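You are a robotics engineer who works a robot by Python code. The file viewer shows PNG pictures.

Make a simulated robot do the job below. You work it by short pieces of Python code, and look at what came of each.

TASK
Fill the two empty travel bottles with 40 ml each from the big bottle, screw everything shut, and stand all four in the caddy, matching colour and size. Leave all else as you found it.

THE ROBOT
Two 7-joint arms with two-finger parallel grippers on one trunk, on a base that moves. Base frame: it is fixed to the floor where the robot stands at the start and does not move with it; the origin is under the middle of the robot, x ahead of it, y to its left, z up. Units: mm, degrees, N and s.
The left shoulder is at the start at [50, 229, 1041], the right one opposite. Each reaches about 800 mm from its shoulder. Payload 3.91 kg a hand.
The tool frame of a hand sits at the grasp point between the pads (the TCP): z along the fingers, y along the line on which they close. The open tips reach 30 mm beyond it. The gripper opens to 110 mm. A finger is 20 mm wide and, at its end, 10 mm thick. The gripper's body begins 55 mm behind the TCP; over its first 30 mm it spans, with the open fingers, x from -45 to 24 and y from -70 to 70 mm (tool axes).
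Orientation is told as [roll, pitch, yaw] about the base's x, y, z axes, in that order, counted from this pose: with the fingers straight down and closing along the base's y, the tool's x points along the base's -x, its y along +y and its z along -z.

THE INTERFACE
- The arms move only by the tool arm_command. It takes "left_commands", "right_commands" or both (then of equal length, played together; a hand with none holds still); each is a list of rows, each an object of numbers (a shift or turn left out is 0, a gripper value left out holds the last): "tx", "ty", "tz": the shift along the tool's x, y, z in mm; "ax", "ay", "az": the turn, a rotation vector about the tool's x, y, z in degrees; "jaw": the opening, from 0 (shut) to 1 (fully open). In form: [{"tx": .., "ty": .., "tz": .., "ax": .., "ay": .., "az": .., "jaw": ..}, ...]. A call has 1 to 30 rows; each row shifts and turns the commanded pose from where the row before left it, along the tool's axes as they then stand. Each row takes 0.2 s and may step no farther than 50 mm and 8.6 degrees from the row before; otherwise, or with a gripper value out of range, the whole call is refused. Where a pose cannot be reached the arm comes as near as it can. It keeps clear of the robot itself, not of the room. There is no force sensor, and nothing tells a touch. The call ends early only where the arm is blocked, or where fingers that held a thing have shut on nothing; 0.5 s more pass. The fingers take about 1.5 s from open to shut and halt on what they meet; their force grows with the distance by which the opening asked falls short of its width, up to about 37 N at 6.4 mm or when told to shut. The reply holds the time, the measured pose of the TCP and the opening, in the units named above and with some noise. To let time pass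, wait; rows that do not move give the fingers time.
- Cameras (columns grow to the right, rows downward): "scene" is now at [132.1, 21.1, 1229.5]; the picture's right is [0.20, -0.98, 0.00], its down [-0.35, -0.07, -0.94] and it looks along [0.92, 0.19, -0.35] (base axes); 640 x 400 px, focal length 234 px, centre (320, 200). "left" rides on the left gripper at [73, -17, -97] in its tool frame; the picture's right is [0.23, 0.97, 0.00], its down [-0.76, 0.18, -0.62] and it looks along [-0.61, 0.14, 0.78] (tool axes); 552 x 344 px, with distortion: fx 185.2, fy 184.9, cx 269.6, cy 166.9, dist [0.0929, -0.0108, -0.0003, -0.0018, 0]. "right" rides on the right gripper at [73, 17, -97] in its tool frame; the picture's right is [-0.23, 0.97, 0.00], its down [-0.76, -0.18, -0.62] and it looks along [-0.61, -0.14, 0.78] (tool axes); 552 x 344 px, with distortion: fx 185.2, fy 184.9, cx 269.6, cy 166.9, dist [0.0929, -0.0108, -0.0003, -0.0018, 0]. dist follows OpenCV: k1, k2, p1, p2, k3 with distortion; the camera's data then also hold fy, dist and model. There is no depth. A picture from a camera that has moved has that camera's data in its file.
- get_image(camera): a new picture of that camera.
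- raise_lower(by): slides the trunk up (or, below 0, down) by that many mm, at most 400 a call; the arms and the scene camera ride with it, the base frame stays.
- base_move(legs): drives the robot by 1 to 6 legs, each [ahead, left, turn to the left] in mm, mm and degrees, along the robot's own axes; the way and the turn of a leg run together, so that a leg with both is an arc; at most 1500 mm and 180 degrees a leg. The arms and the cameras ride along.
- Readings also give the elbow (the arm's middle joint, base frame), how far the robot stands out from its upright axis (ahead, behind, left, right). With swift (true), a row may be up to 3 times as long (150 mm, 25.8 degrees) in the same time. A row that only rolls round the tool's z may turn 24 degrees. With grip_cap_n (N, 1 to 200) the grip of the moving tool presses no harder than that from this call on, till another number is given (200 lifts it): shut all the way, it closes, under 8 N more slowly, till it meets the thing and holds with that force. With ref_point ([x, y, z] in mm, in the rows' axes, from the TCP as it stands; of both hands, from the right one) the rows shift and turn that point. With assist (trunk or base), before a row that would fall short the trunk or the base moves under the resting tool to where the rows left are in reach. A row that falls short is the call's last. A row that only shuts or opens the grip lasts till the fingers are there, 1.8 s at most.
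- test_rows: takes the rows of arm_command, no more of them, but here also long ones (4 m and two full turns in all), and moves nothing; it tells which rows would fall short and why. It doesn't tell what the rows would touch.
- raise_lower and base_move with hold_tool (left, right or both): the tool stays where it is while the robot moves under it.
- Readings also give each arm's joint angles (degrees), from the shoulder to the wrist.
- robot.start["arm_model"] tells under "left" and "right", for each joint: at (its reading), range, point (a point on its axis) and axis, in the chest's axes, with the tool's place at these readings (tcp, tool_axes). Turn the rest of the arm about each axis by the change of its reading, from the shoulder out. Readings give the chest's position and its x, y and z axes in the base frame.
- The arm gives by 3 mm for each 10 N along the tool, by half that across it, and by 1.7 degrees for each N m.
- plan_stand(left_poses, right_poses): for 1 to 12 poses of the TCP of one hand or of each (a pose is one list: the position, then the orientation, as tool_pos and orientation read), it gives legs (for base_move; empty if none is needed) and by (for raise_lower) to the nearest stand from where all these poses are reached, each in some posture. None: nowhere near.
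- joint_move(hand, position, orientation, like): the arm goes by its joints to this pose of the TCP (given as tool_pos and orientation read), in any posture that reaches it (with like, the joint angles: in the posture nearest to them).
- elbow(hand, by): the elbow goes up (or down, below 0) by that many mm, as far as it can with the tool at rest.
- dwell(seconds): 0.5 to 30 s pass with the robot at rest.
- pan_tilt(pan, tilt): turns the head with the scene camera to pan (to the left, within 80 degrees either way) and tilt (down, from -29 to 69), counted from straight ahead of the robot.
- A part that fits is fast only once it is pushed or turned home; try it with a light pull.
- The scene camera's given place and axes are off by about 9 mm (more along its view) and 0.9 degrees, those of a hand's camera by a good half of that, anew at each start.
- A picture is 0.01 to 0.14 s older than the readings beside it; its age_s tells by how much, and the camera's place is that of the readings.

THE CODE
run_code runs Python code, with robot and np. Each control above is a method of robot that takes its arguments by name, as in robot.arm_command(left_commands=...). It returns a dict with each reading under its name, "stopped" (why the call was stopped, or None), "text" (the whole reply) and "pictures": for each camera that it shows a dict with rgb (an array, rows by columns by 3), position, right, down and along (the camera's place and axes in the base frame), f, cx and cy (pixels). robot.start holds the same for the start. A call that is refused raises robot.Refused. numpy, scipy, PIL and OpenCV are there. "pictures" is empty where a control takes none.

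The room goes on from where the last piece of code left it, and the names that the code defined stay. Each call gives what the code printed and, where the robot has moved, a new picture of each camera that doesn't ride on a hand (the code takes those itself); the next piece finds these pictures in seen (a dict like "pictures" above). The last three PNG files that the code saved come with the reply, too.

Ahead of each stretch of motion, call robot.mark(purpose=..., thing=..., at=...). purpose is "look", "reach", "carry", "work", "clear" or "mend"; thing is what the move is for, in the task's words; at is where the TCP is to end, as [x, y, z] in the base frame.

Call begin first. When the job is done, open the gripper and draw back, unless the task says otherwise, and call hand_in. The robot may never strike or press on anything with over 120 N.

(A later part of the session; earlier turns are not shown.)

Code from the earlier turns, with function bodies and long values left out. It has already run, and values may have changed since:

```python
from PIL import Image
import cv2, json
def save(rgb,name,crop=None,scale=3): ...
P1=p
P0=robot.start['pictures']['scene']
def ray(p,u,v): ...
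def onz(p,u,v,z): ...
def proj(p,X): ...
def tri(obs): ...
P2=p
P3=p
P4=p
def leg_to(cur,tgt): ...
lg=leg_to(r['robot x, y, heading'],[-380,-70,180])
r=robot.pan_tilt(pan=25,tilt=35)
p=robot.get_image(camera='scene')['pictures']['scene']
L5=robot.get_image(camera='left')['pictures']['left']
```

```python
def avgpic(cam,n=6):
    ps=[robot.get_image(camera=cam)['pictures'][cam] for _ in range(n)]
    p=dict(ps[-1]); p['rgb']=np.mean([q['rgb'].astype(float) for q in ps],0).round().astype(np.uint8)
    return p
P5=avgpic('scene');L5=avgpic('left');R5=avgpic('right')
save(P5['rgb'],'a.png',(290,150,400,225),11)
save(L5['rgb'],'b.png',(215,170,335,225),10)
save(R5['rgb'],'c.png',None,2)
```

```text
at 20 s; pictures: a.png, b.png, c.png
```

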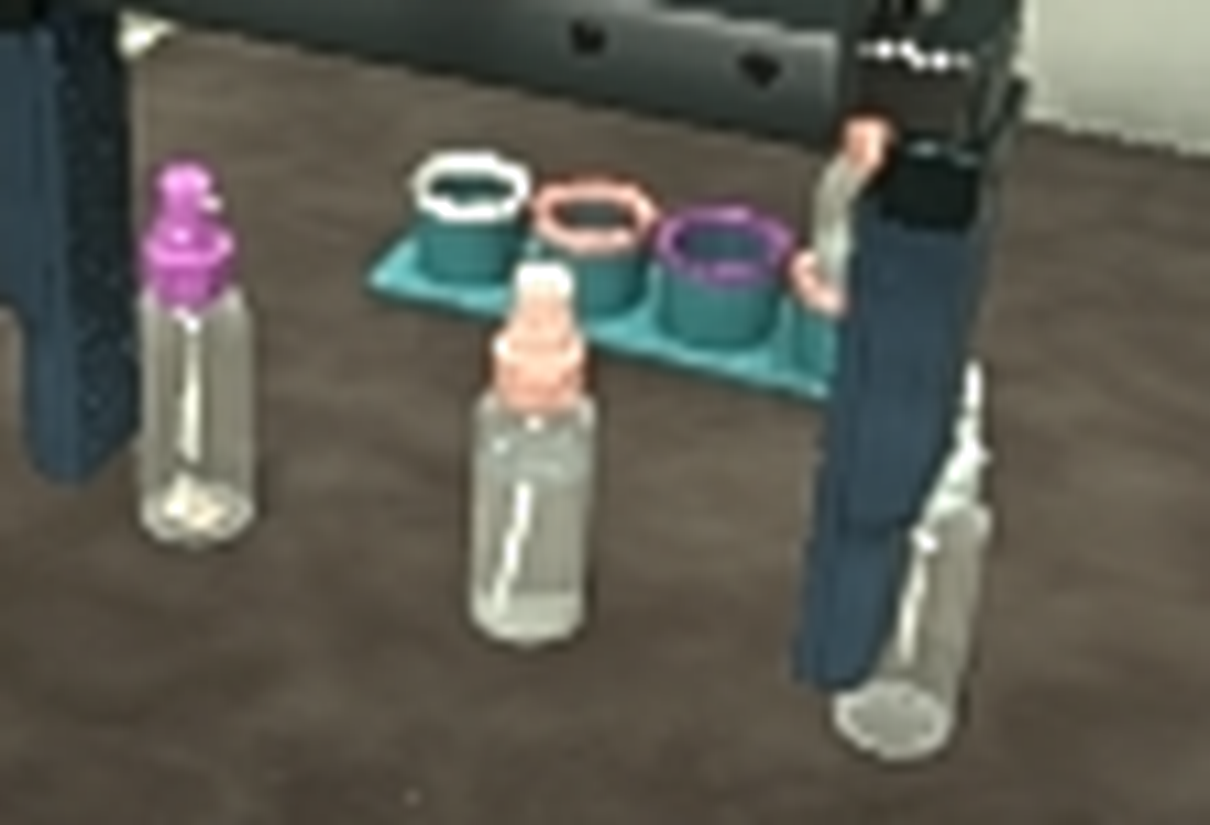

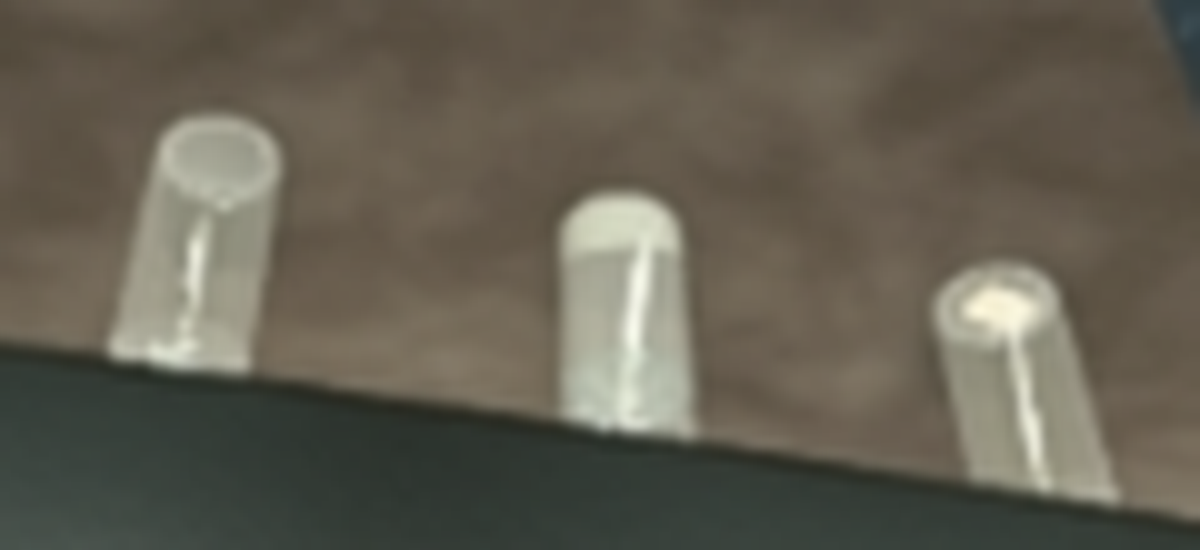

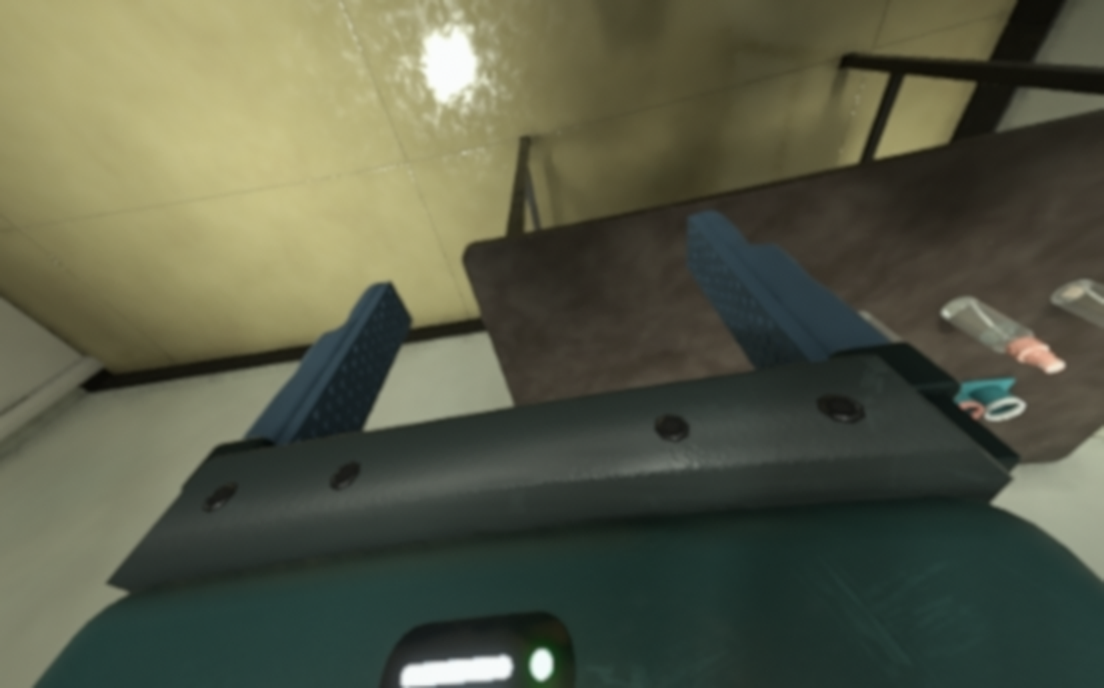

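```python
def cp(p,crop,s,u,v): return (p,crop[0]+u/s-0.5,crop[1]+v/s-0.5)
A=lambda u,v:cp(P5,(290,150),11,u,v)
B=lambda u,v:cp(L5,(215,170),10,u,v)
C=lambda u,v:cp(R5,(0,0),2,u,v)
D=lambda u,v:cp(P4,(0,225),8,u,v)
print('purple',tri([A(197,512),B(998,305),C(1074,293)]))
print('salmon',tri([A(527,608),B(622,235),C(960,309),D(355,612)]))
print('white',tri([A(893,718),B(220,158),D(728,538)]))
print('salmon top',tri([A(543,278),C(1055,367),D(262,345)]))
print('white ring',tri([A(470,187),C(1004,408)]))
print('corner',tri([(P5,220,214),(L5,433,156)]))
print('corner',tri([(P5,628,374),(R5,231,124),(P4,258,295)]))
save(P0['rgb'],'a.png',(375,165,435,220),16)
save(P1['rgb'],'b.png',(5,170,85,245),12)
```

```text
purple (array([-1066.5,  -431.1,   766.7]), [1.9, 2.2, 2.1])
salmon (array([-1065.1,  -324.2,   765.6]), [3.1, 2.5, 1.7, 1.3])
white (array([-1064.7,  -216.2,   764.3]), [3.5, 2.1, 1.5])
salmon top (array([-1057.3,  -318.7,   877.9]), [0.8, 3.6, 3.1])
white ring (array([-1234.5,  -411.6,   800.7]), [2.9, 2.9])
corner (array([-871.8, -623.9,  764.7]), [0.0, 0.0])
corner (array([-842.5,  266.4,  757.5]), [4.7, 3.1, 3.1])
at 20 s; pictures: a.png, b.png
```

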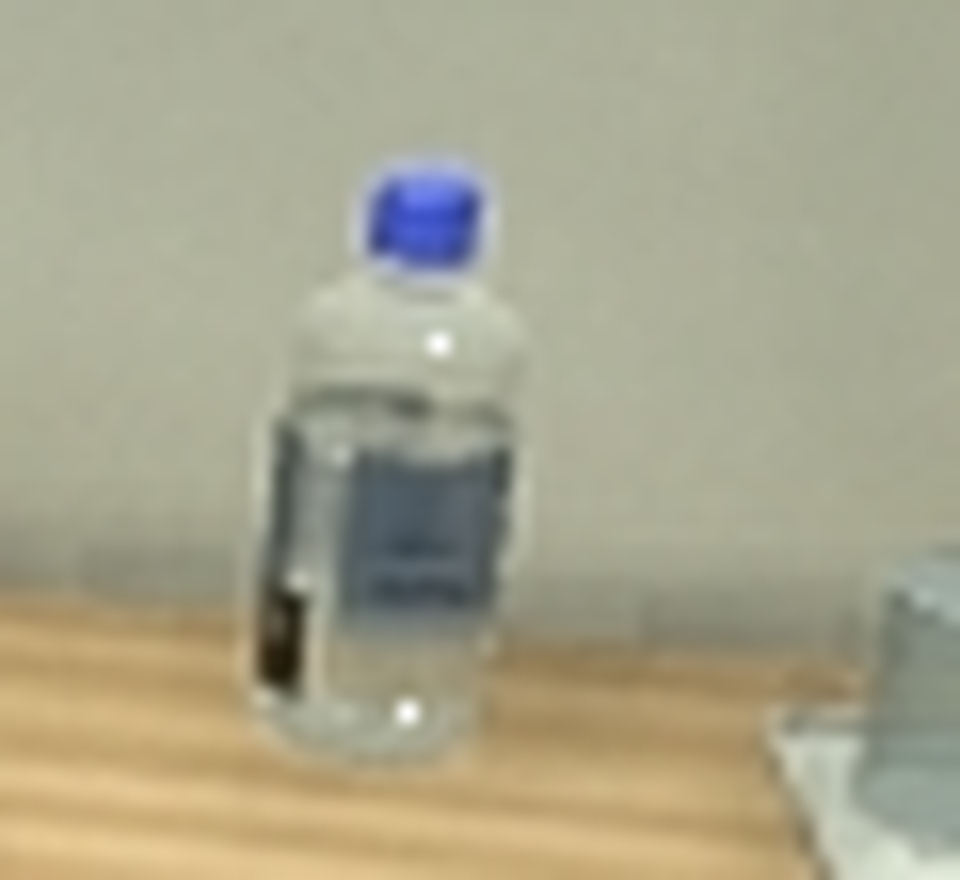

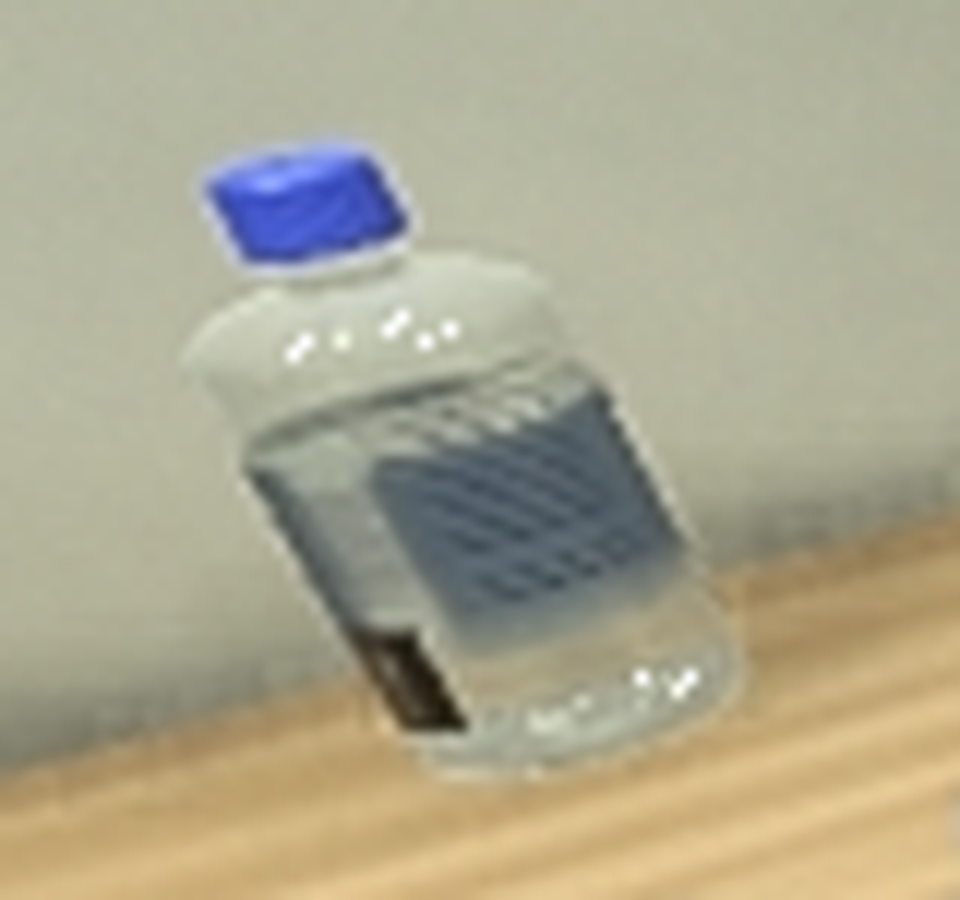

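```python
robot.mark(purpose="look",thing="table legs and base",at=[-790,-239,1014])
r=robot.pan_tilt(pan=0,tilt=62)
P6=avgpic('scene',3)
save(P6['rgb'],'a.png',None,2)
print(tri([(P5,271,333),(L5,325,81),(R5,423,31)]), onz(P5,271,333,0))
print(tri([(L5,168,32),(R5,263,69)]))
```

```text
(array([-918.2, -583.1,   -1.8]), [4.5, 1.1, 3.6]) [-914.1 -578.7    0. ]
(array([-895.6,  214.1,    9.7]), [10.2, 10.2])
at 22 s; pictures: scene, a.png
```

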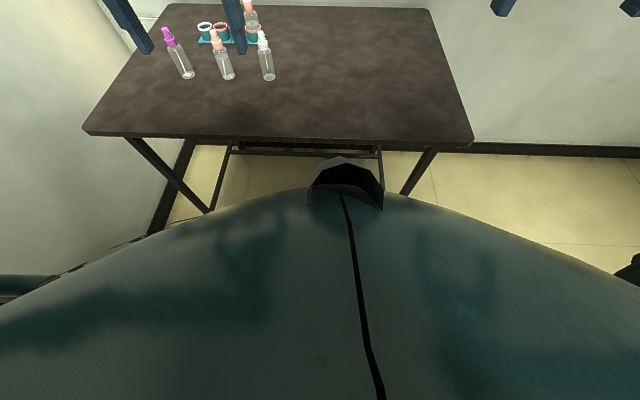

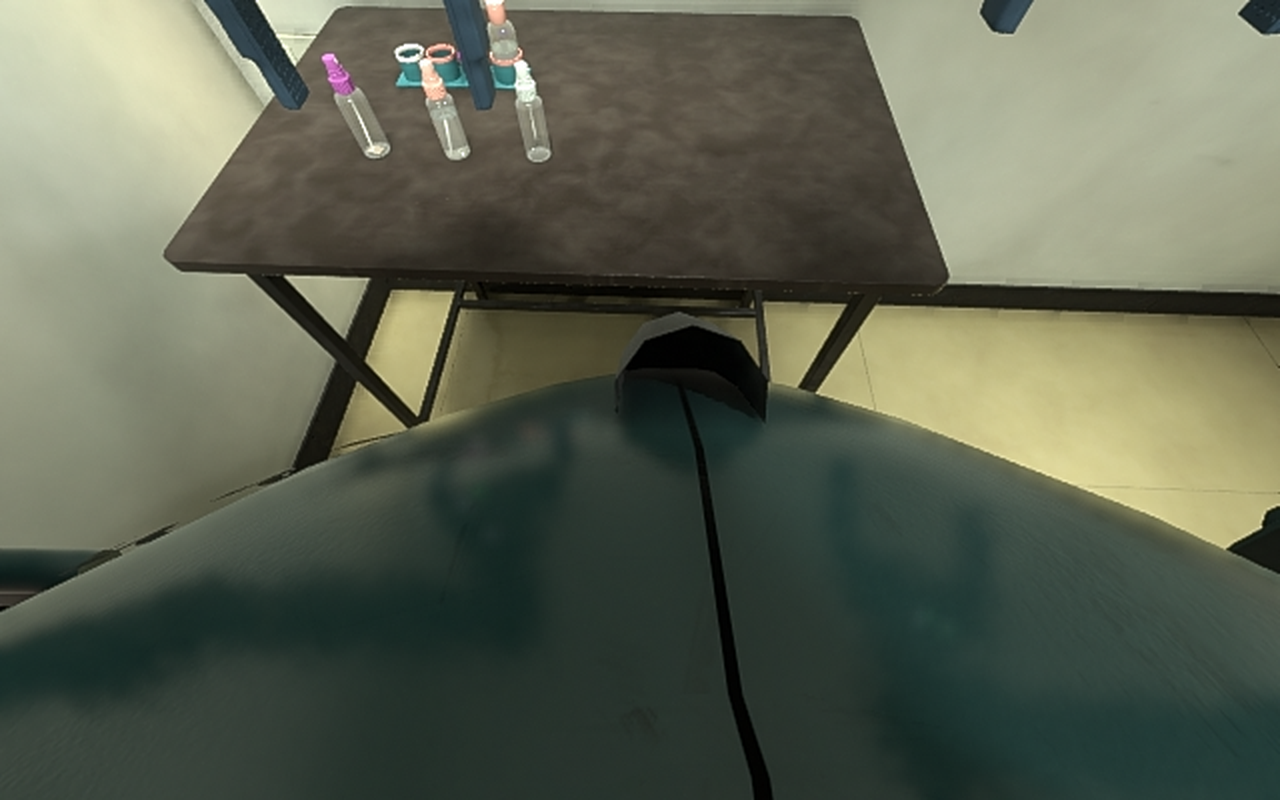

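```python
from scipy.spatial.transform import Rotation as Rot
from scipy.optimize import least_squares
R0=np.diag([-1.,1,-1])
def o2R(o): return Rot.from_euler('xyz',o,degrees=True).as_matrix()@R0
def R2o(R): return Rot.from_matrix(R@R0.T).as_euler('xyz',degrees=True)
def Rz(a): return Rot.from_euler('z',a,degrees=True).as_matrix()
def Rv(ax,a): ax=np.array(ax,float); return Rot.from_rotvec(ax/np.linalg.norm(ax)*np.radians(a)).as_matrix()
def Rside(head,pitch): return o2R([0,-(90-pitch),head])   # fingers point to heading, pitched down, camera on top
def Rtop(yaw): return o2R([0,0,yaw])
print(np.round(Rside(240,10),2).tolist())
AM=robot.start['arm_model']
def fk(h,q):
    m=AM[h];R=np.eye(3);t=np.zeros(3);pts=[]
    for i in range(7):
        p=np.array(m['point'][i]);pts.append(R@p+t)
        Ri=Rv(m['axis'][i],q[i]-m['at'][i])
        t=R@(p-Ri@p)+t;R=R@Ri
    return R@np.array(m['tcp'])+t,R@np.array(m['tool_axes']).T,pts
def ik(h,P,R,st,q0,w=0.02):
    Rc=Rz(st[2]);c=np.array([st[0],st[1],st[3]])
    Pc=Rc.T@(np.array(P)-c);Rr=Rc.T@R
    rg=np.array(AM[h]['range'])
    def f(q):
        p,Rq,_=fk(h,q)
        return np.r_[p-Pc,300*Rot.from_matrix(Rq@Rr.T).as_rotvec(),w*(q-q0)]
    s=least_squares(f,np.clip(q0,rg[:,0]+1.1,rg[:,1]-1.1),bounds=(rg[:,0]+1,rg[:,1]-1))
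    p,Rq,pts=fk(h,s.x)
    return s.x,np.linalg.norm(s.fun[:6]),Rc@pts[3]+c
def pose(P,R): return [float(x) for x in list(P)+list(R2o(R))]
Lp=[pose([-1235,-412,930],Rtop(180)),pose([-1235,-255,930],Rtop(180)),pose([-1065,-216,875],Rtop(180))]
Rp=[pose([-1235,-255,822],Rside(235,10)),pose([-1065,-216,808],Rside(235,10))]
print(robot.plan_stand(left_poses=Lp,right_poses=Rp)['text'])
save(P6['rgb'],'a.png',(150,0,290,90),9)
```

```text
[[0.09, 0.87, -0.49], [0.15, -0.5, -0.85], [-0.98, -0.0, -0.17]]
legs: [[300.0, 75.0, 0.0], [0.0, 0.0, -15.0]]
by: -100.0
at 22 s; pictures: scene, a.png
```

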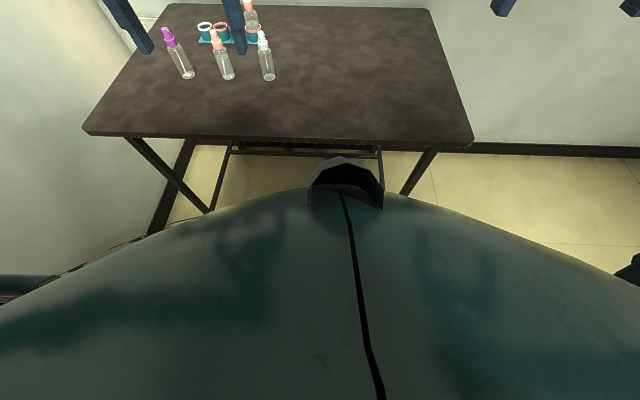

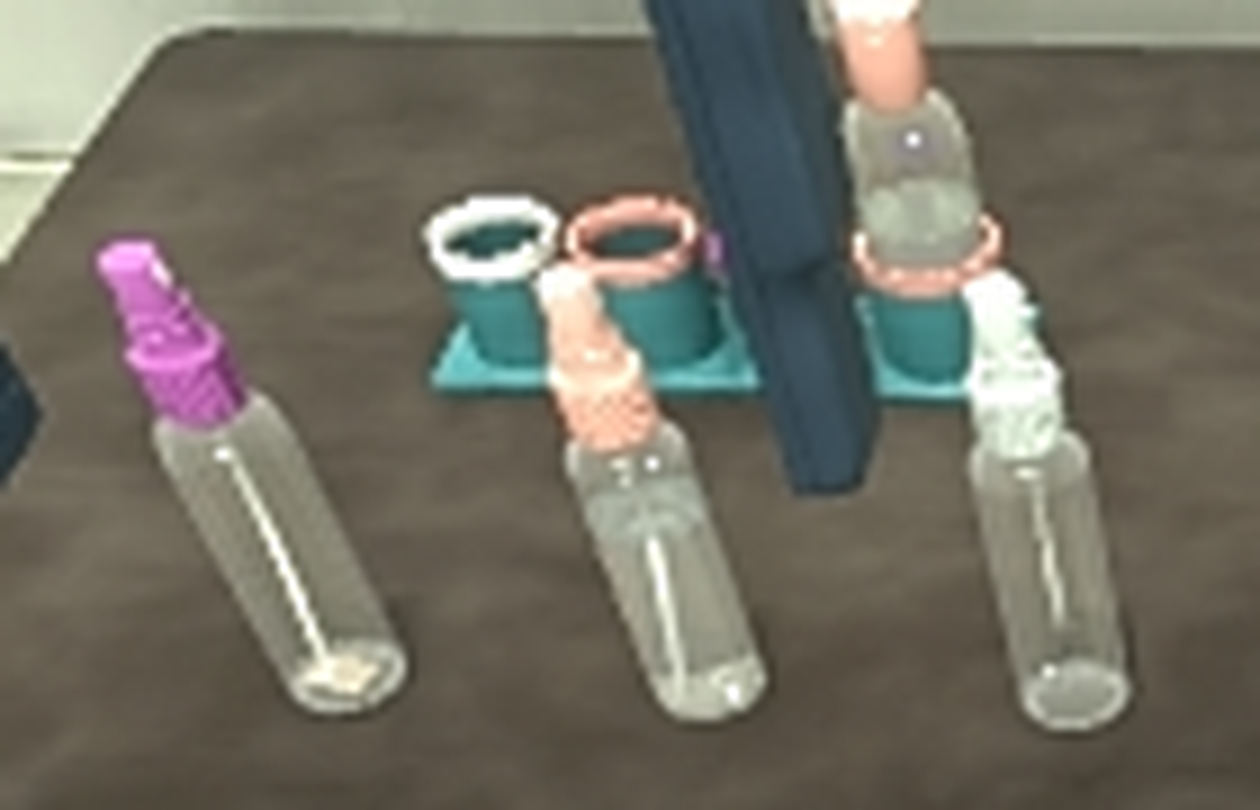

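```python
def Rside(head,pitch,up=True):
    R=o2R([0,-(90-pitch),head])
    return R@Rz(180) if up else R
rng=np.random.default_rng(0)
def iks(h,P,R,st,n=14):
    rg=np.array(AM[h]['range']);out=[]
    for i in range(n):
        q0=rng.uniform(rg[:,0],rg[:,1]);q0[:4]=np.array([50,30,-30,90])+rng.normal(0,20,4)
        q,e,el=ik(h,P,R,st,q0)
        if e<2: out.append((q,el))
    return out
for up in (True,False):
    print(up)
    for q,el in iks('right',[1215,-145,875],Rside(0,15,up),[520,30,0,1041],8): print(q,el)
for z in (750,770,790):
    b=onz(P0,398,208.5,z); o,d=ray(P0,401.3,176); t=np.linalg.norm((b-o)[:2])/np.linalg.norm(d[:2]); print(z,b,(o+t*d)[2]-z)
print(tri([(P0,200,243),(P2,526,281)]))
```

```text
True
[  47.    23.9  -43.6   84.3   -5.   -48.4 -128.2] [ 791.3 -312.   854.6]
[ 75.7  34.9 -89.8  84.3   1.  -49.4 -90.8] [ 827.5 -359.9  975.3]
False
[ 77.1  34.9 -91.9  84.3   1.3 -49.4  90.7] [ 828.9 -359.8  980.9]
[ 60.9  32.4 -67.3  84.3  -1.8 -49.4  72.2] [ 811.2 -349.5  915.8]
[ 34.3 -13.1   5.1  84.3  -9.6 -42.7  -5.4] [ 756.9 -130.6  802.5]
[ 40.8  16.1 -30.3  84.3  -6.7 -47.4  38.2] [ 779.4 -275.2  824.6]
[ 34.3  -5.   -4.1  84.3  -9.3 -44.1   6.5] [ 760.2 -170.5  797. ]
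[ 36.8   7.5 -18.7  84.3  -8.1 -46.1  24.9] [ 769.6 -233.1  805.4]
750 [1334.2 -152.8  750. ] 176.33918115120855
770 [1284.1 -145.6  770. ] 168.98405367879104
790 [1233.9 -138.3  790. ] 161.62892620637354
(array([735.6, 565.7, 804.7]), [2.1, 2.1])
at 22 s; pictures: none, as the robot has not moved
```

```python
ST=[-660,-230,180,1000]
def pourpose(lip,head,pitch,th,up=True,dz=80):
    R=Rside(head,pitch,up); ax=[np.cos(np.radians(head)),np.sin(np.radians(head)),0]
    T=Rv(ax,-th); return np.array(lip)+T@np.array([0,0,-dz]), T@R
for up in (True,False):
  for head in (190,215,240):
    print('up',up,'head',head)
    for q,el in iks('right',[-1065,-216,810],Rside(head,12 if up else 35,up),ST,8):
        P,R=pourpose([-1065,-216,870],head,12 if up else 25,85,up)
        q1,e1,_=ik('right',*pourpose([-1065,-216,900],head,12 if up else 25,40,up),ST,q)
        q2,e2,el2=ik('right',P,R,ST,q1)
        print('  ',q,el[2].round(),'->',q2,round(e2,1))
```

```text
up True head 190
   [ 110.1   -6.9 -140.   130.3 -163.   102.   150.5] 1091.0 -> [ 117.4   -4.1 -146.   136.1 -157.8  113.2   74.5] 0.0
   [ 110.1   -6.9 -140.   130.3 -163.   102.   150.5] 1091.0 -> [ 117.4   -4.1 -146.   136.1 -157.8  113.2   74.5] 0.0
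   [   8.6   12.5  -55.7  130.3  -41.8  -69.5 -133.3] 699.0 -> [  68.5   31.9 -104.   136.1  -28.6 -109.4 -171. ] 0.0
up True head 215
   [ -14.6  -12.4  -20.1  134.1 -163.    52.4  -30.8] 704.0 -> [  -8.1  -12.2  -12.2  134.5 -163.    44.2 -111.5] 0.0
   [-13.3  -9.  -21.5 134.1  15.6 -51.3 153.8] 699.0 -> [  3.2  18.7 -28.4 134.5  -7.9 -41.3 119. ] 0.0
   [  28.3   37.5  -64.6  134.1  -15.6  -51.4 -122.9] 778.0 -> [  62.3   49.2  -93.1  134.5  -30.7  -63.8 -171. ] 0.0
   [-16.2 -16.9 -18.3 134.1  18.6 -53.9 143.4] 712.0 -> [  0.1  12.7 -24.5 134.5  -2.7 -40.7 108.5] 0.0
   [ -14.6  -12.5  -20.   134.1 -163.    52.4  -30.9] 704.0 -> [  -8.1  -12.2  -12.2  134.5 -163.    44.2 -111.5] 0.0
   [ -17.9  -22.   -16.4  134.1 -159.9   55.7  -43. ] 723.0 -> [  -8.1  -12.2  -12.2  134.5 -163.    44.2 -111.5] 0.0
   [ -14.6  -12.5  -20.   134.1 -163.    52.4  -30.9] 704.0 -> [  -8.1  -12.2  -12.2  134.5 -163.    44.2 -111.5] 0.0
   [ -14.6  -12.4  -20.   134.1 -163.    52.4  -30.9] 704.0 -> [  -8.1  -12.2  -12.2  134.5 -163.    44.2 -111.5] 0.0
up True head 240
   [  56.2   51.7  -85.6  127.2   -5.3  -17.3 -112.3] 886.0 -> [  68.5   53.9  -93.1  122.8  -41.9  -24.7 -153. ] 0.0
   [  38.1   48.7  -65.2  127.2   26.   -19.7 -151.2] 833.0 -> [  54.8   53.2  -77.4  122.8  -29.4  -19.8 -171. ] 0.0
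   [ 63.2  51.8 -93.4 127.2 163.   18.2  82. ] 905.0 -> [  78.5   52.9 -104.6  122.8  132.6   29.1   36.8] 0.0
   [ -3.6 -22.    0.  127.2  46.3 -83.8 123.2] 712.0 -> [  6.1  -0.7  -6.5 122.8  53.9 -55.1  55.9] 0.0
   [  1.1   9.4 -16.9 127.2  54.5 -58.3 145. ] 694.0 -> [ 17.1  31.9 -30.2 122.8  45.4 -27.2  90.6] 0.0
   [ -3.5 -18.7  -1.7 127.2  47.6 -81.4 125.5] 706.0 -> [  6.5   2.7  -8.5 122.8  54.2 -52.3  58.5] 0.0
   [ -1.9  -3.2  -9.8 127.2  52.3 -69.1 136.2] 690.0 -> [ 10.8  19.7 -19.6 122.8  52.6 -37.7  73.7] 0.0
   [  6.8  23.3 -26.5 127.2  54.6 -45.8 156.3] 716.0 -> [ 24.   39.9 -39.9 122.8  32.9 -20.8 109.8] 0.0
up False head 190
   [  20.9    6.2  -51.8  131.4  163.    98.1 -142.1] 715.0 -> [  65.2   29.1  -99.2  130.1  152.7  114.  -171. ] 32.7
   [  26.5   10.3  -56.   131.5  -13.  -100.    44.9] 729.0 -> [  47.7   23.7  -83.8  130.3  -42.  -114.   -10.7] 0.0
   [ -5.8 -22.  -36.  131.4 -33.7 -80.6   2.3] 717.0 -> [  6.    5.2 -49.2 130.3 -65.3 -76.6 -37.4] 0.0
   [  8.3  -5.4 -43.3 131.4 -25.7 -91.7  21.5] 698.0 -> [ 25.1  17.6 -64.5 130.3 -55.9 -96.8 -26. ] 0.0
up False head 215
   [ 40.9  31.5 -61.2 134.6  17.7 -76.7  45.2] 800.0 -> [ 55.   40.  -86.3 133.9 -29.7 -81.8  -0.3] 0.0
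   [ 37.6  29.9 -58.1 134.6  17.2 -77.7  41.9] 787.0 -> [ 51.6  39.7 -82.9 133.9 -30.4 -80.5  -2.7] 0.0
   [  58.8   37.   -78.6  134.6 -160.5   71.5 -118.9] 869.0 -> [ 123.4   -3.5 -146.   133.8 -163.    99.5 -108.8] 31.3
   [ 50.7  35.2 -70.8 134.6  18.9 -73.8  54.2] 838.0 -> [ 65.5  39.8 -96.8 133.9 -27.3 -85.8   7.1] 0.0
   [ 71.6  37.9 -91.2 134.6  19.8 -68.   71.7] 919.0 -> [  88.3   33.7 -119.6  133.9  -19.6  -93.7   25.2] 0.0
   [  0.7 -14.9 -23.8 134.6   0.6 -87.8 -16.8] 703.0 -> [  6.9  16.  -38.1 133.9 -32.1 -54.8 -45.8] 0.0
up False head 240
   [ 10.1  -7.4 -13.7 128.8  32.4 -96.3 -30. ] 701.0 -> [  9.1  17.5 -25.1 127.5  19.1 -38.2 -81. ] 0.0
   [  19.3   16.9  -28.1  128.8 -136.3   79.6  171. ] 723.0 -> [  10.3   19.9  -26.8  127.5 -163.    37.4  103.1] 0.0
   [ 102.9   41.  -122.   128.8 -156.    25.4 -107.8] 1045.0 -> [ 105.6   44.2 -109.9  130.3 -163.    48.1 -171. ] 111.2
   [  38.3   37.6  -51.1  128.8 -131.1   59.6 -168.9] 808.0 -> [ 105.6   44.2 -109.9  130.3 -163.    48.1 -171. ] 111.2
   [  19.3   16.9  -28.1  128.8 -136.3   79.6  171. ] 723.0 -> [  10.3   19.9  -26.8  127.5 -163.    37.4  103.1] 0.0
   [  54.5   44.7  -69.1  128.8 -131.7   48.7 -157.1] 870.0 -> [ 105.6   44.2 -109.9  130.3 -163.    48.1 -171. ] 111.2
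   [  19.3   16.9  -28.1  128.8 -136.3   79.6  171. ] 723.0 -> [  10.3   19.9  -26.8  127.5 -163.    37.4  103.1] 0.0
at 22 s; pictures: none, as the robot has not moved
```

```python
def arc(cur,lg,n=30):
    x,y,th=cur;out=[]
    for i in range(n):
        a=np.radians(th+lg[2]/n/2)
        x+=(np.cos(a)*lg[0]-np.sin(a)*lg[1])/n;y+=(np.sin(a)*lg[0]+np.cos(a)*lg[1])/n;th+=lg[2]/n
        out.append((x,y,th))
    return out
def corners(s): return [(np.array(s[:2])+Rz(s[2])[:2,:2]@np.array(c)) for c in [(295,290),(295,-290),(-295,290),(-295,-290)]]
cur=r['robot x, y, heading']
w1=[-30,110,90];w2=[480,60,0]
l1=leg_to(cur,w1);l2=leg_to(w1,w2)
path=arc(cur,l1)+arc(w1,l2)
C_=np.array([c for s in path for c in corners(s)])
print(l1,l2,C_.min(0),C_.max(0))
if C_.min(0)[1]>-405 and C_.min(0)[0]>-830:
    robot.mark(purpose="reach",thing="big bottle",at=[837,-158,1081])
    r=robot.base_move(legs=[l1,l2]);print(r['stopped'],r['robot x, y, heading'])
    r=robot.pan_tilt(pan=-5,tilt=30)
    P7=avgpic('scene');save(P7['rgb'],'a.png',None,2)
```

```text
[-137.30230408858282, -418.16632193871976, -90.30000000000001] [361.28315516282623, -439.822971502571, -90.0] [-713.  -360.4] [778.2 605.3]
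None [484.6, 53.4, -1.6]
at 31 s; pictures: scene, a.png
```

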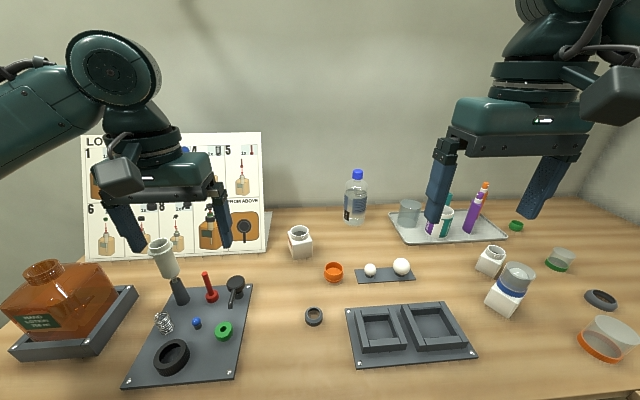

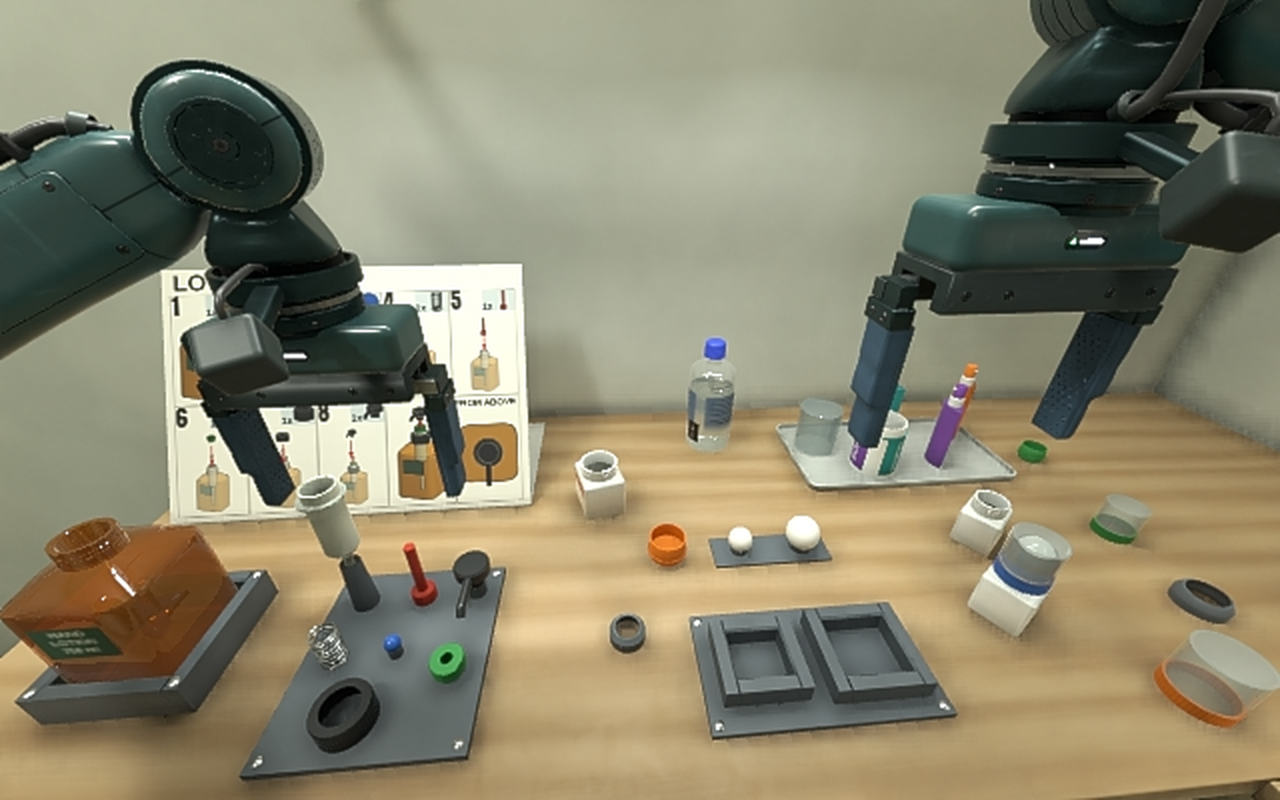

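```python
L7=avgpic('left');R7=avgpic('right')
save(P7['rgb'],'a.png',(325,162,385,232),14)
save(L7['rgb'],'b.png',None,2);save(R7['rgb'],'c.png',None,2)
print(r['text'])
```

```text
t: 31.4
left_tool_pos: [897.3, 209.8, 1014.5]
left_orientation: [0.0, 0.0, -1.6]
left_finger_gap: 110.0
left_joint angles: [95.4, 39.6, -65.8, 105.8, 102.5, -115.2, 70.0]
left_elbow: [793.3, 458.7, 1070.8]
right_tool_pos: [833.0, -171.4, 1080.3]
right_orientation: [0.0, 0.0, -1.7]
right_finger_gap: 110.1
right_joint angles: [114.9, 51.0, -75.1, 110.1, -61.1, 115.2, -112.2]
right_elbow: [708.3, -409.0, 1135.9]
trunk travel left (down, up): [-261.0, 242.0]
robot x, y, heading: [484.7, 53.2, -1.6]
stands out: [455.0, 295.0, 482.0, 525.0]
chest position: [483.2, 54.9, 1041.3]
chest axes: [[0.9996, -0.028, 0.0], [0.028, 0.9996, 0.0], [0.0, 0.0, 1.0]]
head pan, tilt: [-5.0, 30.0]
at 31 s; pictures: a.png, b.png, c.png
```

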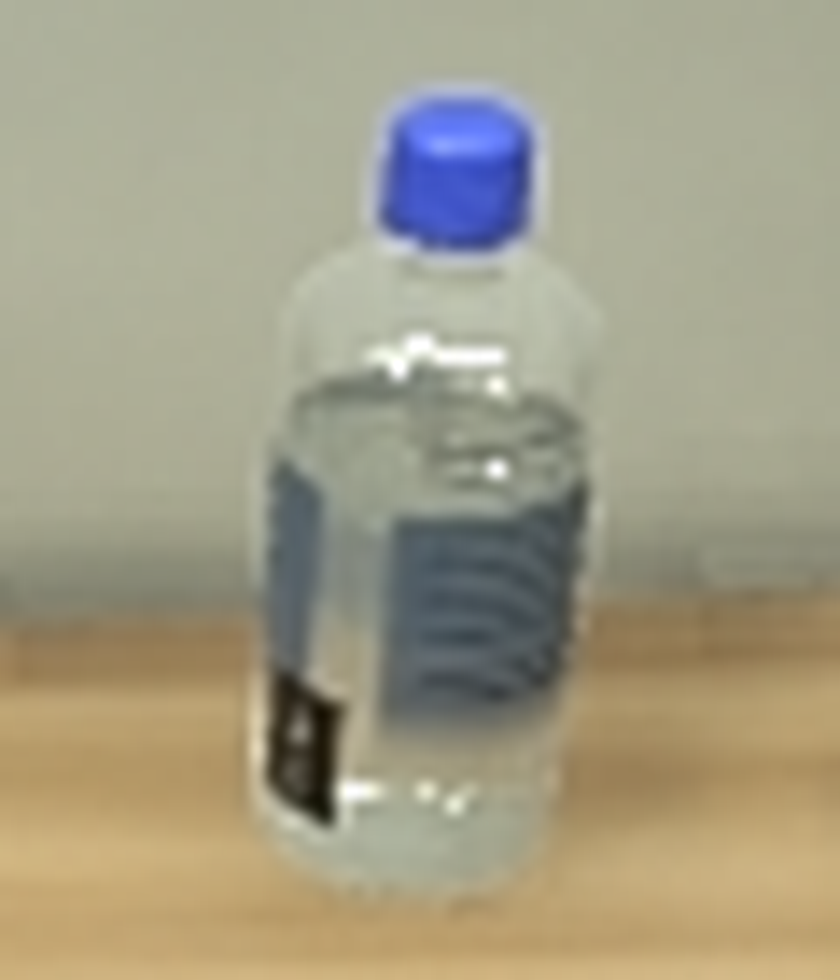

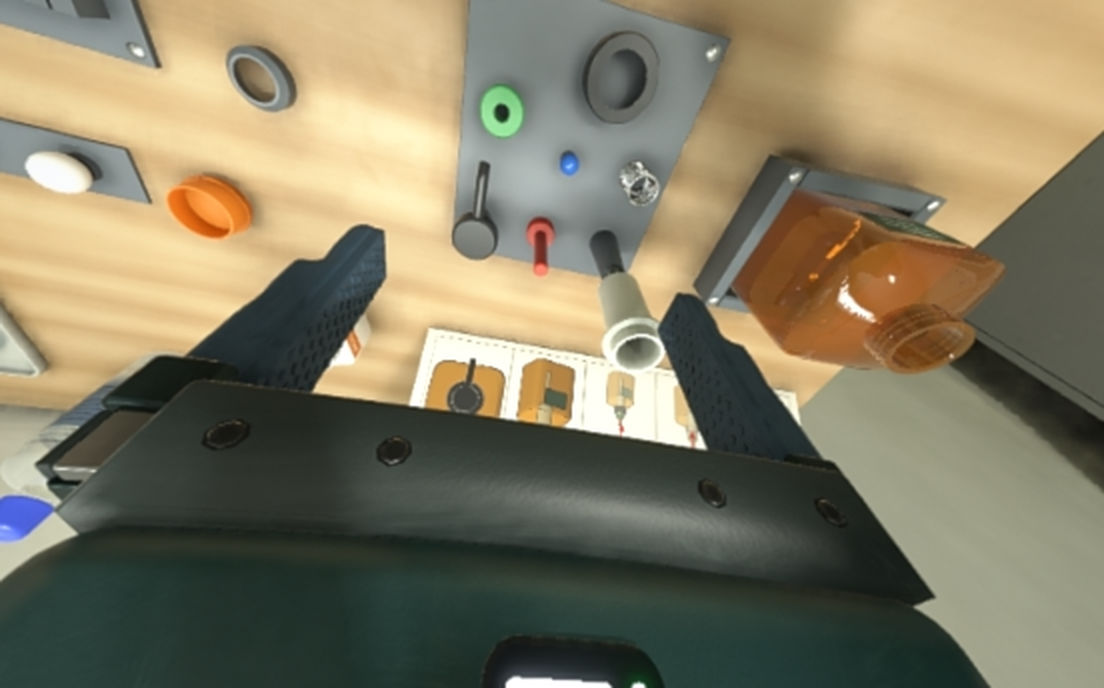

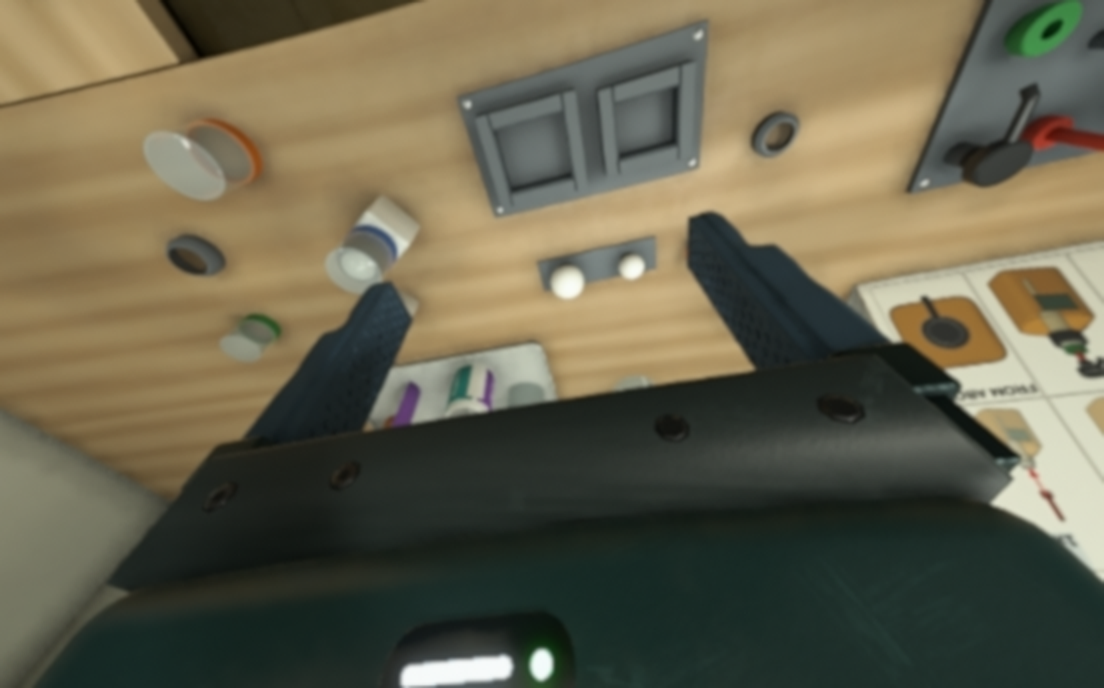

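```python
S=lambda u,v:cp(P7,(0,0),2,u,v);Lq=lambda u,v:cp(L7,(0,0),2,u,v);Rq=lambda u,v:cp(R7,(0,0),2,u,v);Z=lambda u,v:cp(P7,(325,162),14,u,v)
print(tri([S(697,623),Lq(137,49),Rq(693,162)]))
print(tri([S(719,727),Rq(698,35)]),tri([S(943,707),Rq(467,103)]),tri([S(498,573),Rq(924,183)]))
print('cap',tri([Z(455,175),Lq(17,517),cp(P0,(375,165),16,425,220),cp(P1,(5,170),12,305,205)]))
print('base',onz(*Z(405,825),797))
print('ball',tri([S(803,533),Rq(567,282)]),'jar',tri([S(1040,542),Rq(355,268)]),'glass',tri([S(820,408),cp(P0,(400,160),7,262,295)]))
print('white jar',onz(*S(600,505),797))
```

```text
(array([889.9, -42. , 805.4]), [3.1, 4.5, 2.9])
(array([797. , -39.8, 806.9]), [1.6, 1.6]) (array([ 790.6, -225. ,  805.9]), [1.5, 1.5]) (array([962.3, 152.1, 812.7]), [0.1, 0.1])
cap (array([1194.8, -126.5,  953.4]), [2.7, 1.8, 3.4, 4.6])
base [1191.7 -128.8  797. ]
ball (array([ 965.6, -177.3,  829.6]), [1.6, 1.6]) jar (array([ 869.2, -342.9,  896.3]), [1.7, 1.7]) glass (array([1167.1, -285.8,  861.9]), [0.5, 0.5])
white jar [1069.9   42.1  797. ]
at 31 s; pictures: none, as the robot has not moved
```

```python
def stand(r): 
    c=r['chest position'];return [c[0],c[1],r['robot x, y, heading'][2],c[2]]
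Rg=Rside(6,20);Pg=np.array([1085,-138,925.])
q0=np.array(r['right_joint angles'])
q,e,el=ik('right',Pg,Rg,stand(r),np.array([80,45,-90,100,0,-55,-90.]));print(q,e,el)
zs=[]
for s in np.linspace(0,1,9):
    p,Rr,pts=fk('right',q0+(q-q0)*s);st=stand(r);f=lambda x:Rz(st[2])@x+np.array([st[0],st[1],st[3]])
    print(f(p),f(pts[5]),f(pts[3]));zs.append(f(p)[2])
```

```text
[ 84.2  49.2 -92.4 109.6  15.3 -53.7 -98.6] 0.0035812565160717943 [ 737.2 -402.8 1018.7]
[ 832.6 -171.8 1080.7] [ 832.7 -171.6 1270.7] [ 708.7 -409.3 1134.5]
[ 835.5  -98.5 1064.6] [ 853.7 -169.2 1240.1] [ 715.8 -408.6 1121.4]
[ 842.7  -35.3 1073.5] [ 871.6 -166.8 1207.5] [ 721.9 -407.8 1107.7]
[ 867.5    7.9 1096.3] [ 886.3 -164.7 1173.3] [ 727.1 -407.  1093.6]
[ 914.4   25.2 1115.3] [ 897.7 -162.8 1137.9] [ 731.2 -406.2 1079.1]
[ 976.9   14.8 1112.7] [ 905.5 -161.  1101.5] [ 734.3 -405.4 1064.3]
[1038.8  -20.5 1077.4] [ 909.8 -159.3 1064.4] [ 736.4 -404.6 1049.2]
[1080.2  -74.3 1010.5] [ 910.4 -157.9 1027.2] [ 737.3 -403.7 1034. ]
[1085. -138.  925.] [ 907.4 -156.7  990. ] [ 737.2 -402.8 1018.7]
at 31 s; pictures: none, as the robot has not moved
```

```python
Pg=np.array([1078,-139,922.])
robot.mark(purpose="reach",thing="big bottle",at=[1180,-128,884])
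r=robot.joint_move(hand='right',position=list(Pg),orientation=list(R2o(Rg)),like=list(q))
print(r['text'])
R8=avgpic('right');P8=avgpic('scene')
save(R8['rgb'],'a.png',None,2.4)
print(R2o(Rg))
```

```text
t: 35.8
left_tool_pos: [897.3, 209.9, 1014.4]
left_orientation: [0.0, 0.0, -1.6]
left_finger_gap: 110.0
left_joint angles: [95.2, 39.6, -65.9, 106.0, 102.3, -115.0, 70.0]
left_elbow: [793.3, 458.7, 1070.8]
right_tool_pos: [1078.2, -139.5, 922.4]
right_orientation: [-0.8, 69.9, -174.8]
right_finger_gap: 110.1
right_joint angles: [83.2, 50.0, -91.9, 111.0, 14.5, -54.3, -98.2]
right_elbow: [731.2, -406.2, 1017.2]
trunk travel left (down, up): [-261.0, 242.0]
robot x, y, heading: [484.7, 53.2, -1.6]
stands out: [640.0, 295.0, 482.0, 514.0]
chest position: [483.3, 56.1, 1042.8]
chest axes: [[0.9996, -0.028, 0.0], [0.028, 0.9996, 0.0], [0.0, 0.0, 1.0]]
head pan, tilt: [-5.0, 30.0]
[   0.   70. -174.]
at 36 s; pictures: scene, a.png
```

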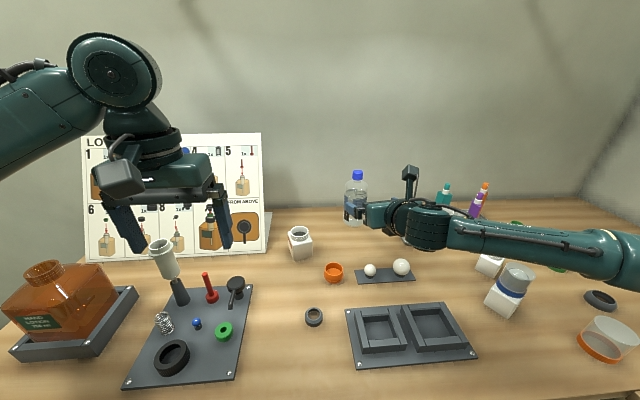

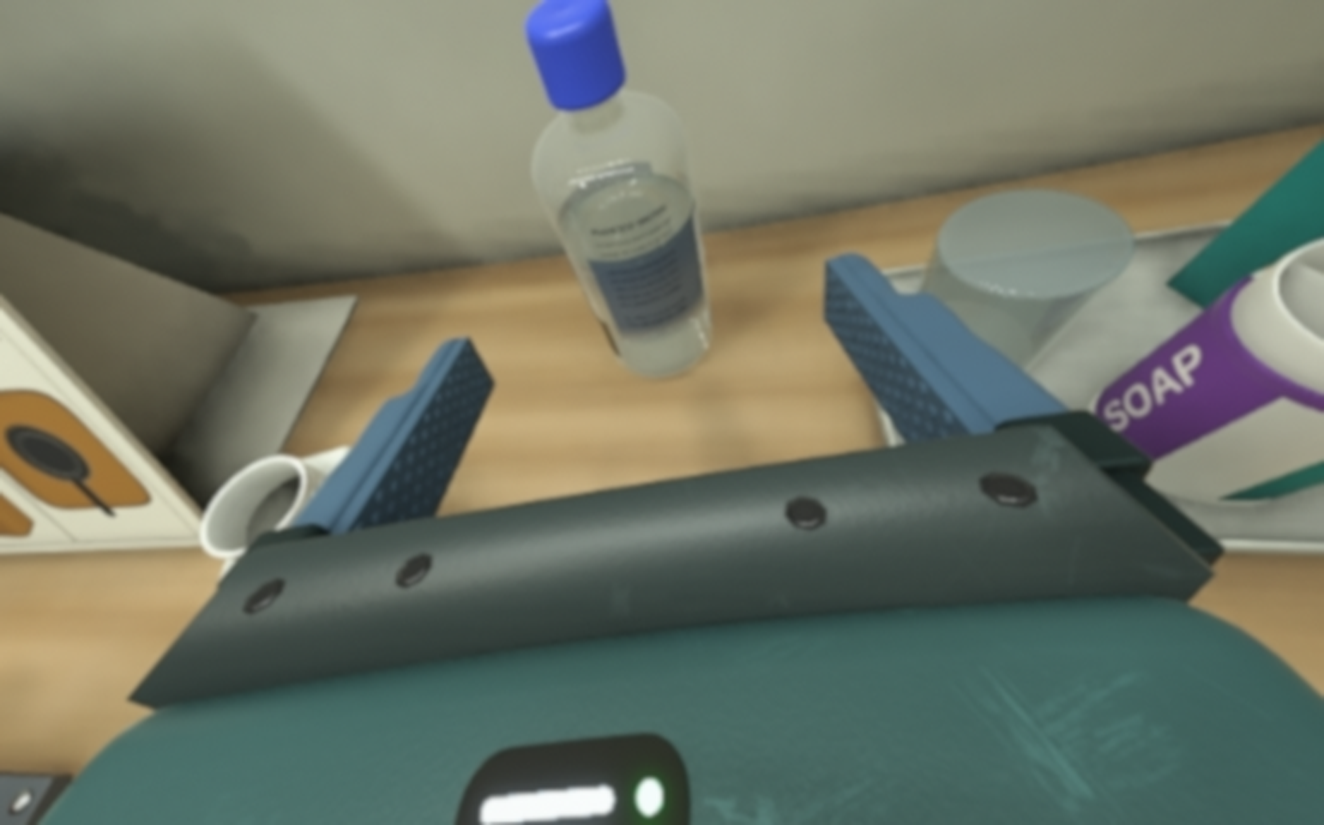

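```python
from PIL import ImageDraw
def projN(p,X):
    d=np.asarray(X,float)-p['position']
    z=d@p['along'];x=d@p['right']/z;y=d@p['down']/z
    if p.get('dist') is not None:
        k1,k2,p1,p2,k3=p['dist'];r2=x*x+y*y;f=1+k1*r2+k2*r2*r2
        xd=x*f+2*p1*x*y+p2*(r2+2*x*x);yd=y*f+p1*(r2+2*y*y)+2*p2*x*y
        bad=(r2>4.5)|(z<=0)
        return np.where(bad,-99,p['cx']+p['f']*xd),np.where(bad,-99,p['cy']+p['fy']*yd)
    return p['cx']+p['f']*x,p['cy']+p['f']*y
def plane(p,O,ea,eb,ar,br,s=5,grid=10,gain=1):
    a=np.arange(ar[0],ar[1],1/s)+.5/s;b=np.arange(br[1],br[0],-1/s)-.5/s
    X=np.array(O,float)+a[None,:,None]*np.array(ea)+b[:,None,None]*np.array(eb)
    u,v=projN(p,X)
    im=cv2.remap(p['rgb'],u.astype(np.float32),v.astype(np.float32),cv2.INTER_CUBIC)
    if gain!=1: im=np.clip((im.astype(float)-im.mean())*gain+128,0,255).astype(np.uint8)
    im=Image.fromarray(im);d=ImageDraw.Draw(im)
    if grid:
        ga=np.arange(np.ceil(ar[0]/grid)*grid,ar[1],grid);gb=np.arange(np.ceil(br[0]/grid)*grid,br[1],grid)
        for x in ga:
            d.line([((x-ar[0])*s,0),((x-ar[0])*s,8)],fill=(255,255,0));d.text(((x-ar[0])*s+2,8),'%d'%x,fill=(255,255,0))
            for y in gb:
                cx,cy=(x-ar[0])*s,(br[1]-y)*s;d.rectangle([cx-1,cy-1,cx,cy],fill=(255,0,0))
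        for y in gb: d.line([(0,(br[1]-y)*s),(8,(br[1]-y)*s)],fill=(255,255,0));d.text((10,(br[1]-y)*s-5),'%d'%y,fill=(255,255,0))
    return im
def vert(p,xy,zr,w=40,s=5,grid=10,gain=1):
    d=np.array([xy[0],xy[1],0.])-p['position'];d[2]=0;d/=np.linalg.norm(d)
    ea=np.array([d[1],-d[0],0])
    return plane(p,[xy[0],xy[1],0],ea,[0,0,1.],(-w,w),zr,s,grid,gain)
def horiz(p,c,w=30,s=8,grid=10,gain=1): return plane(p,c,[0,1.,0],[-1.,0,0],(-w,w),(-w,w),s,grid,gain)  # right=+y, up=-x
def cat(ims,name):
    W=sum(i.width for i in ims)+4*len(ims);H=max(i.height for i in ims);o=Image.new('RGB',(W,H));x=0
    for i in ims:o.paste(i,(x,0));x+=i.width+4
    o.save(name)
Rq=lambda u,v:cp(R8,(0,0),2.4,u,v)
print(tri([Rq(577,52),Z(455,175),Lq(17,517)]), onz(*Rq(663,335),803))
cat([vert(R8,(1192,-127),(770,985),50),vert(P7,(1192,-127),(770,985),50)],'a.png')
print(R8['position'])
```

```text
(array([1188.6, -122.1,  956.8]), [3.2, 4.8, 2.6]) [1197.8 -118.7  803. ]
[1014.1 -162.8 1025. ]
at 36 s; pictures: a.png
```

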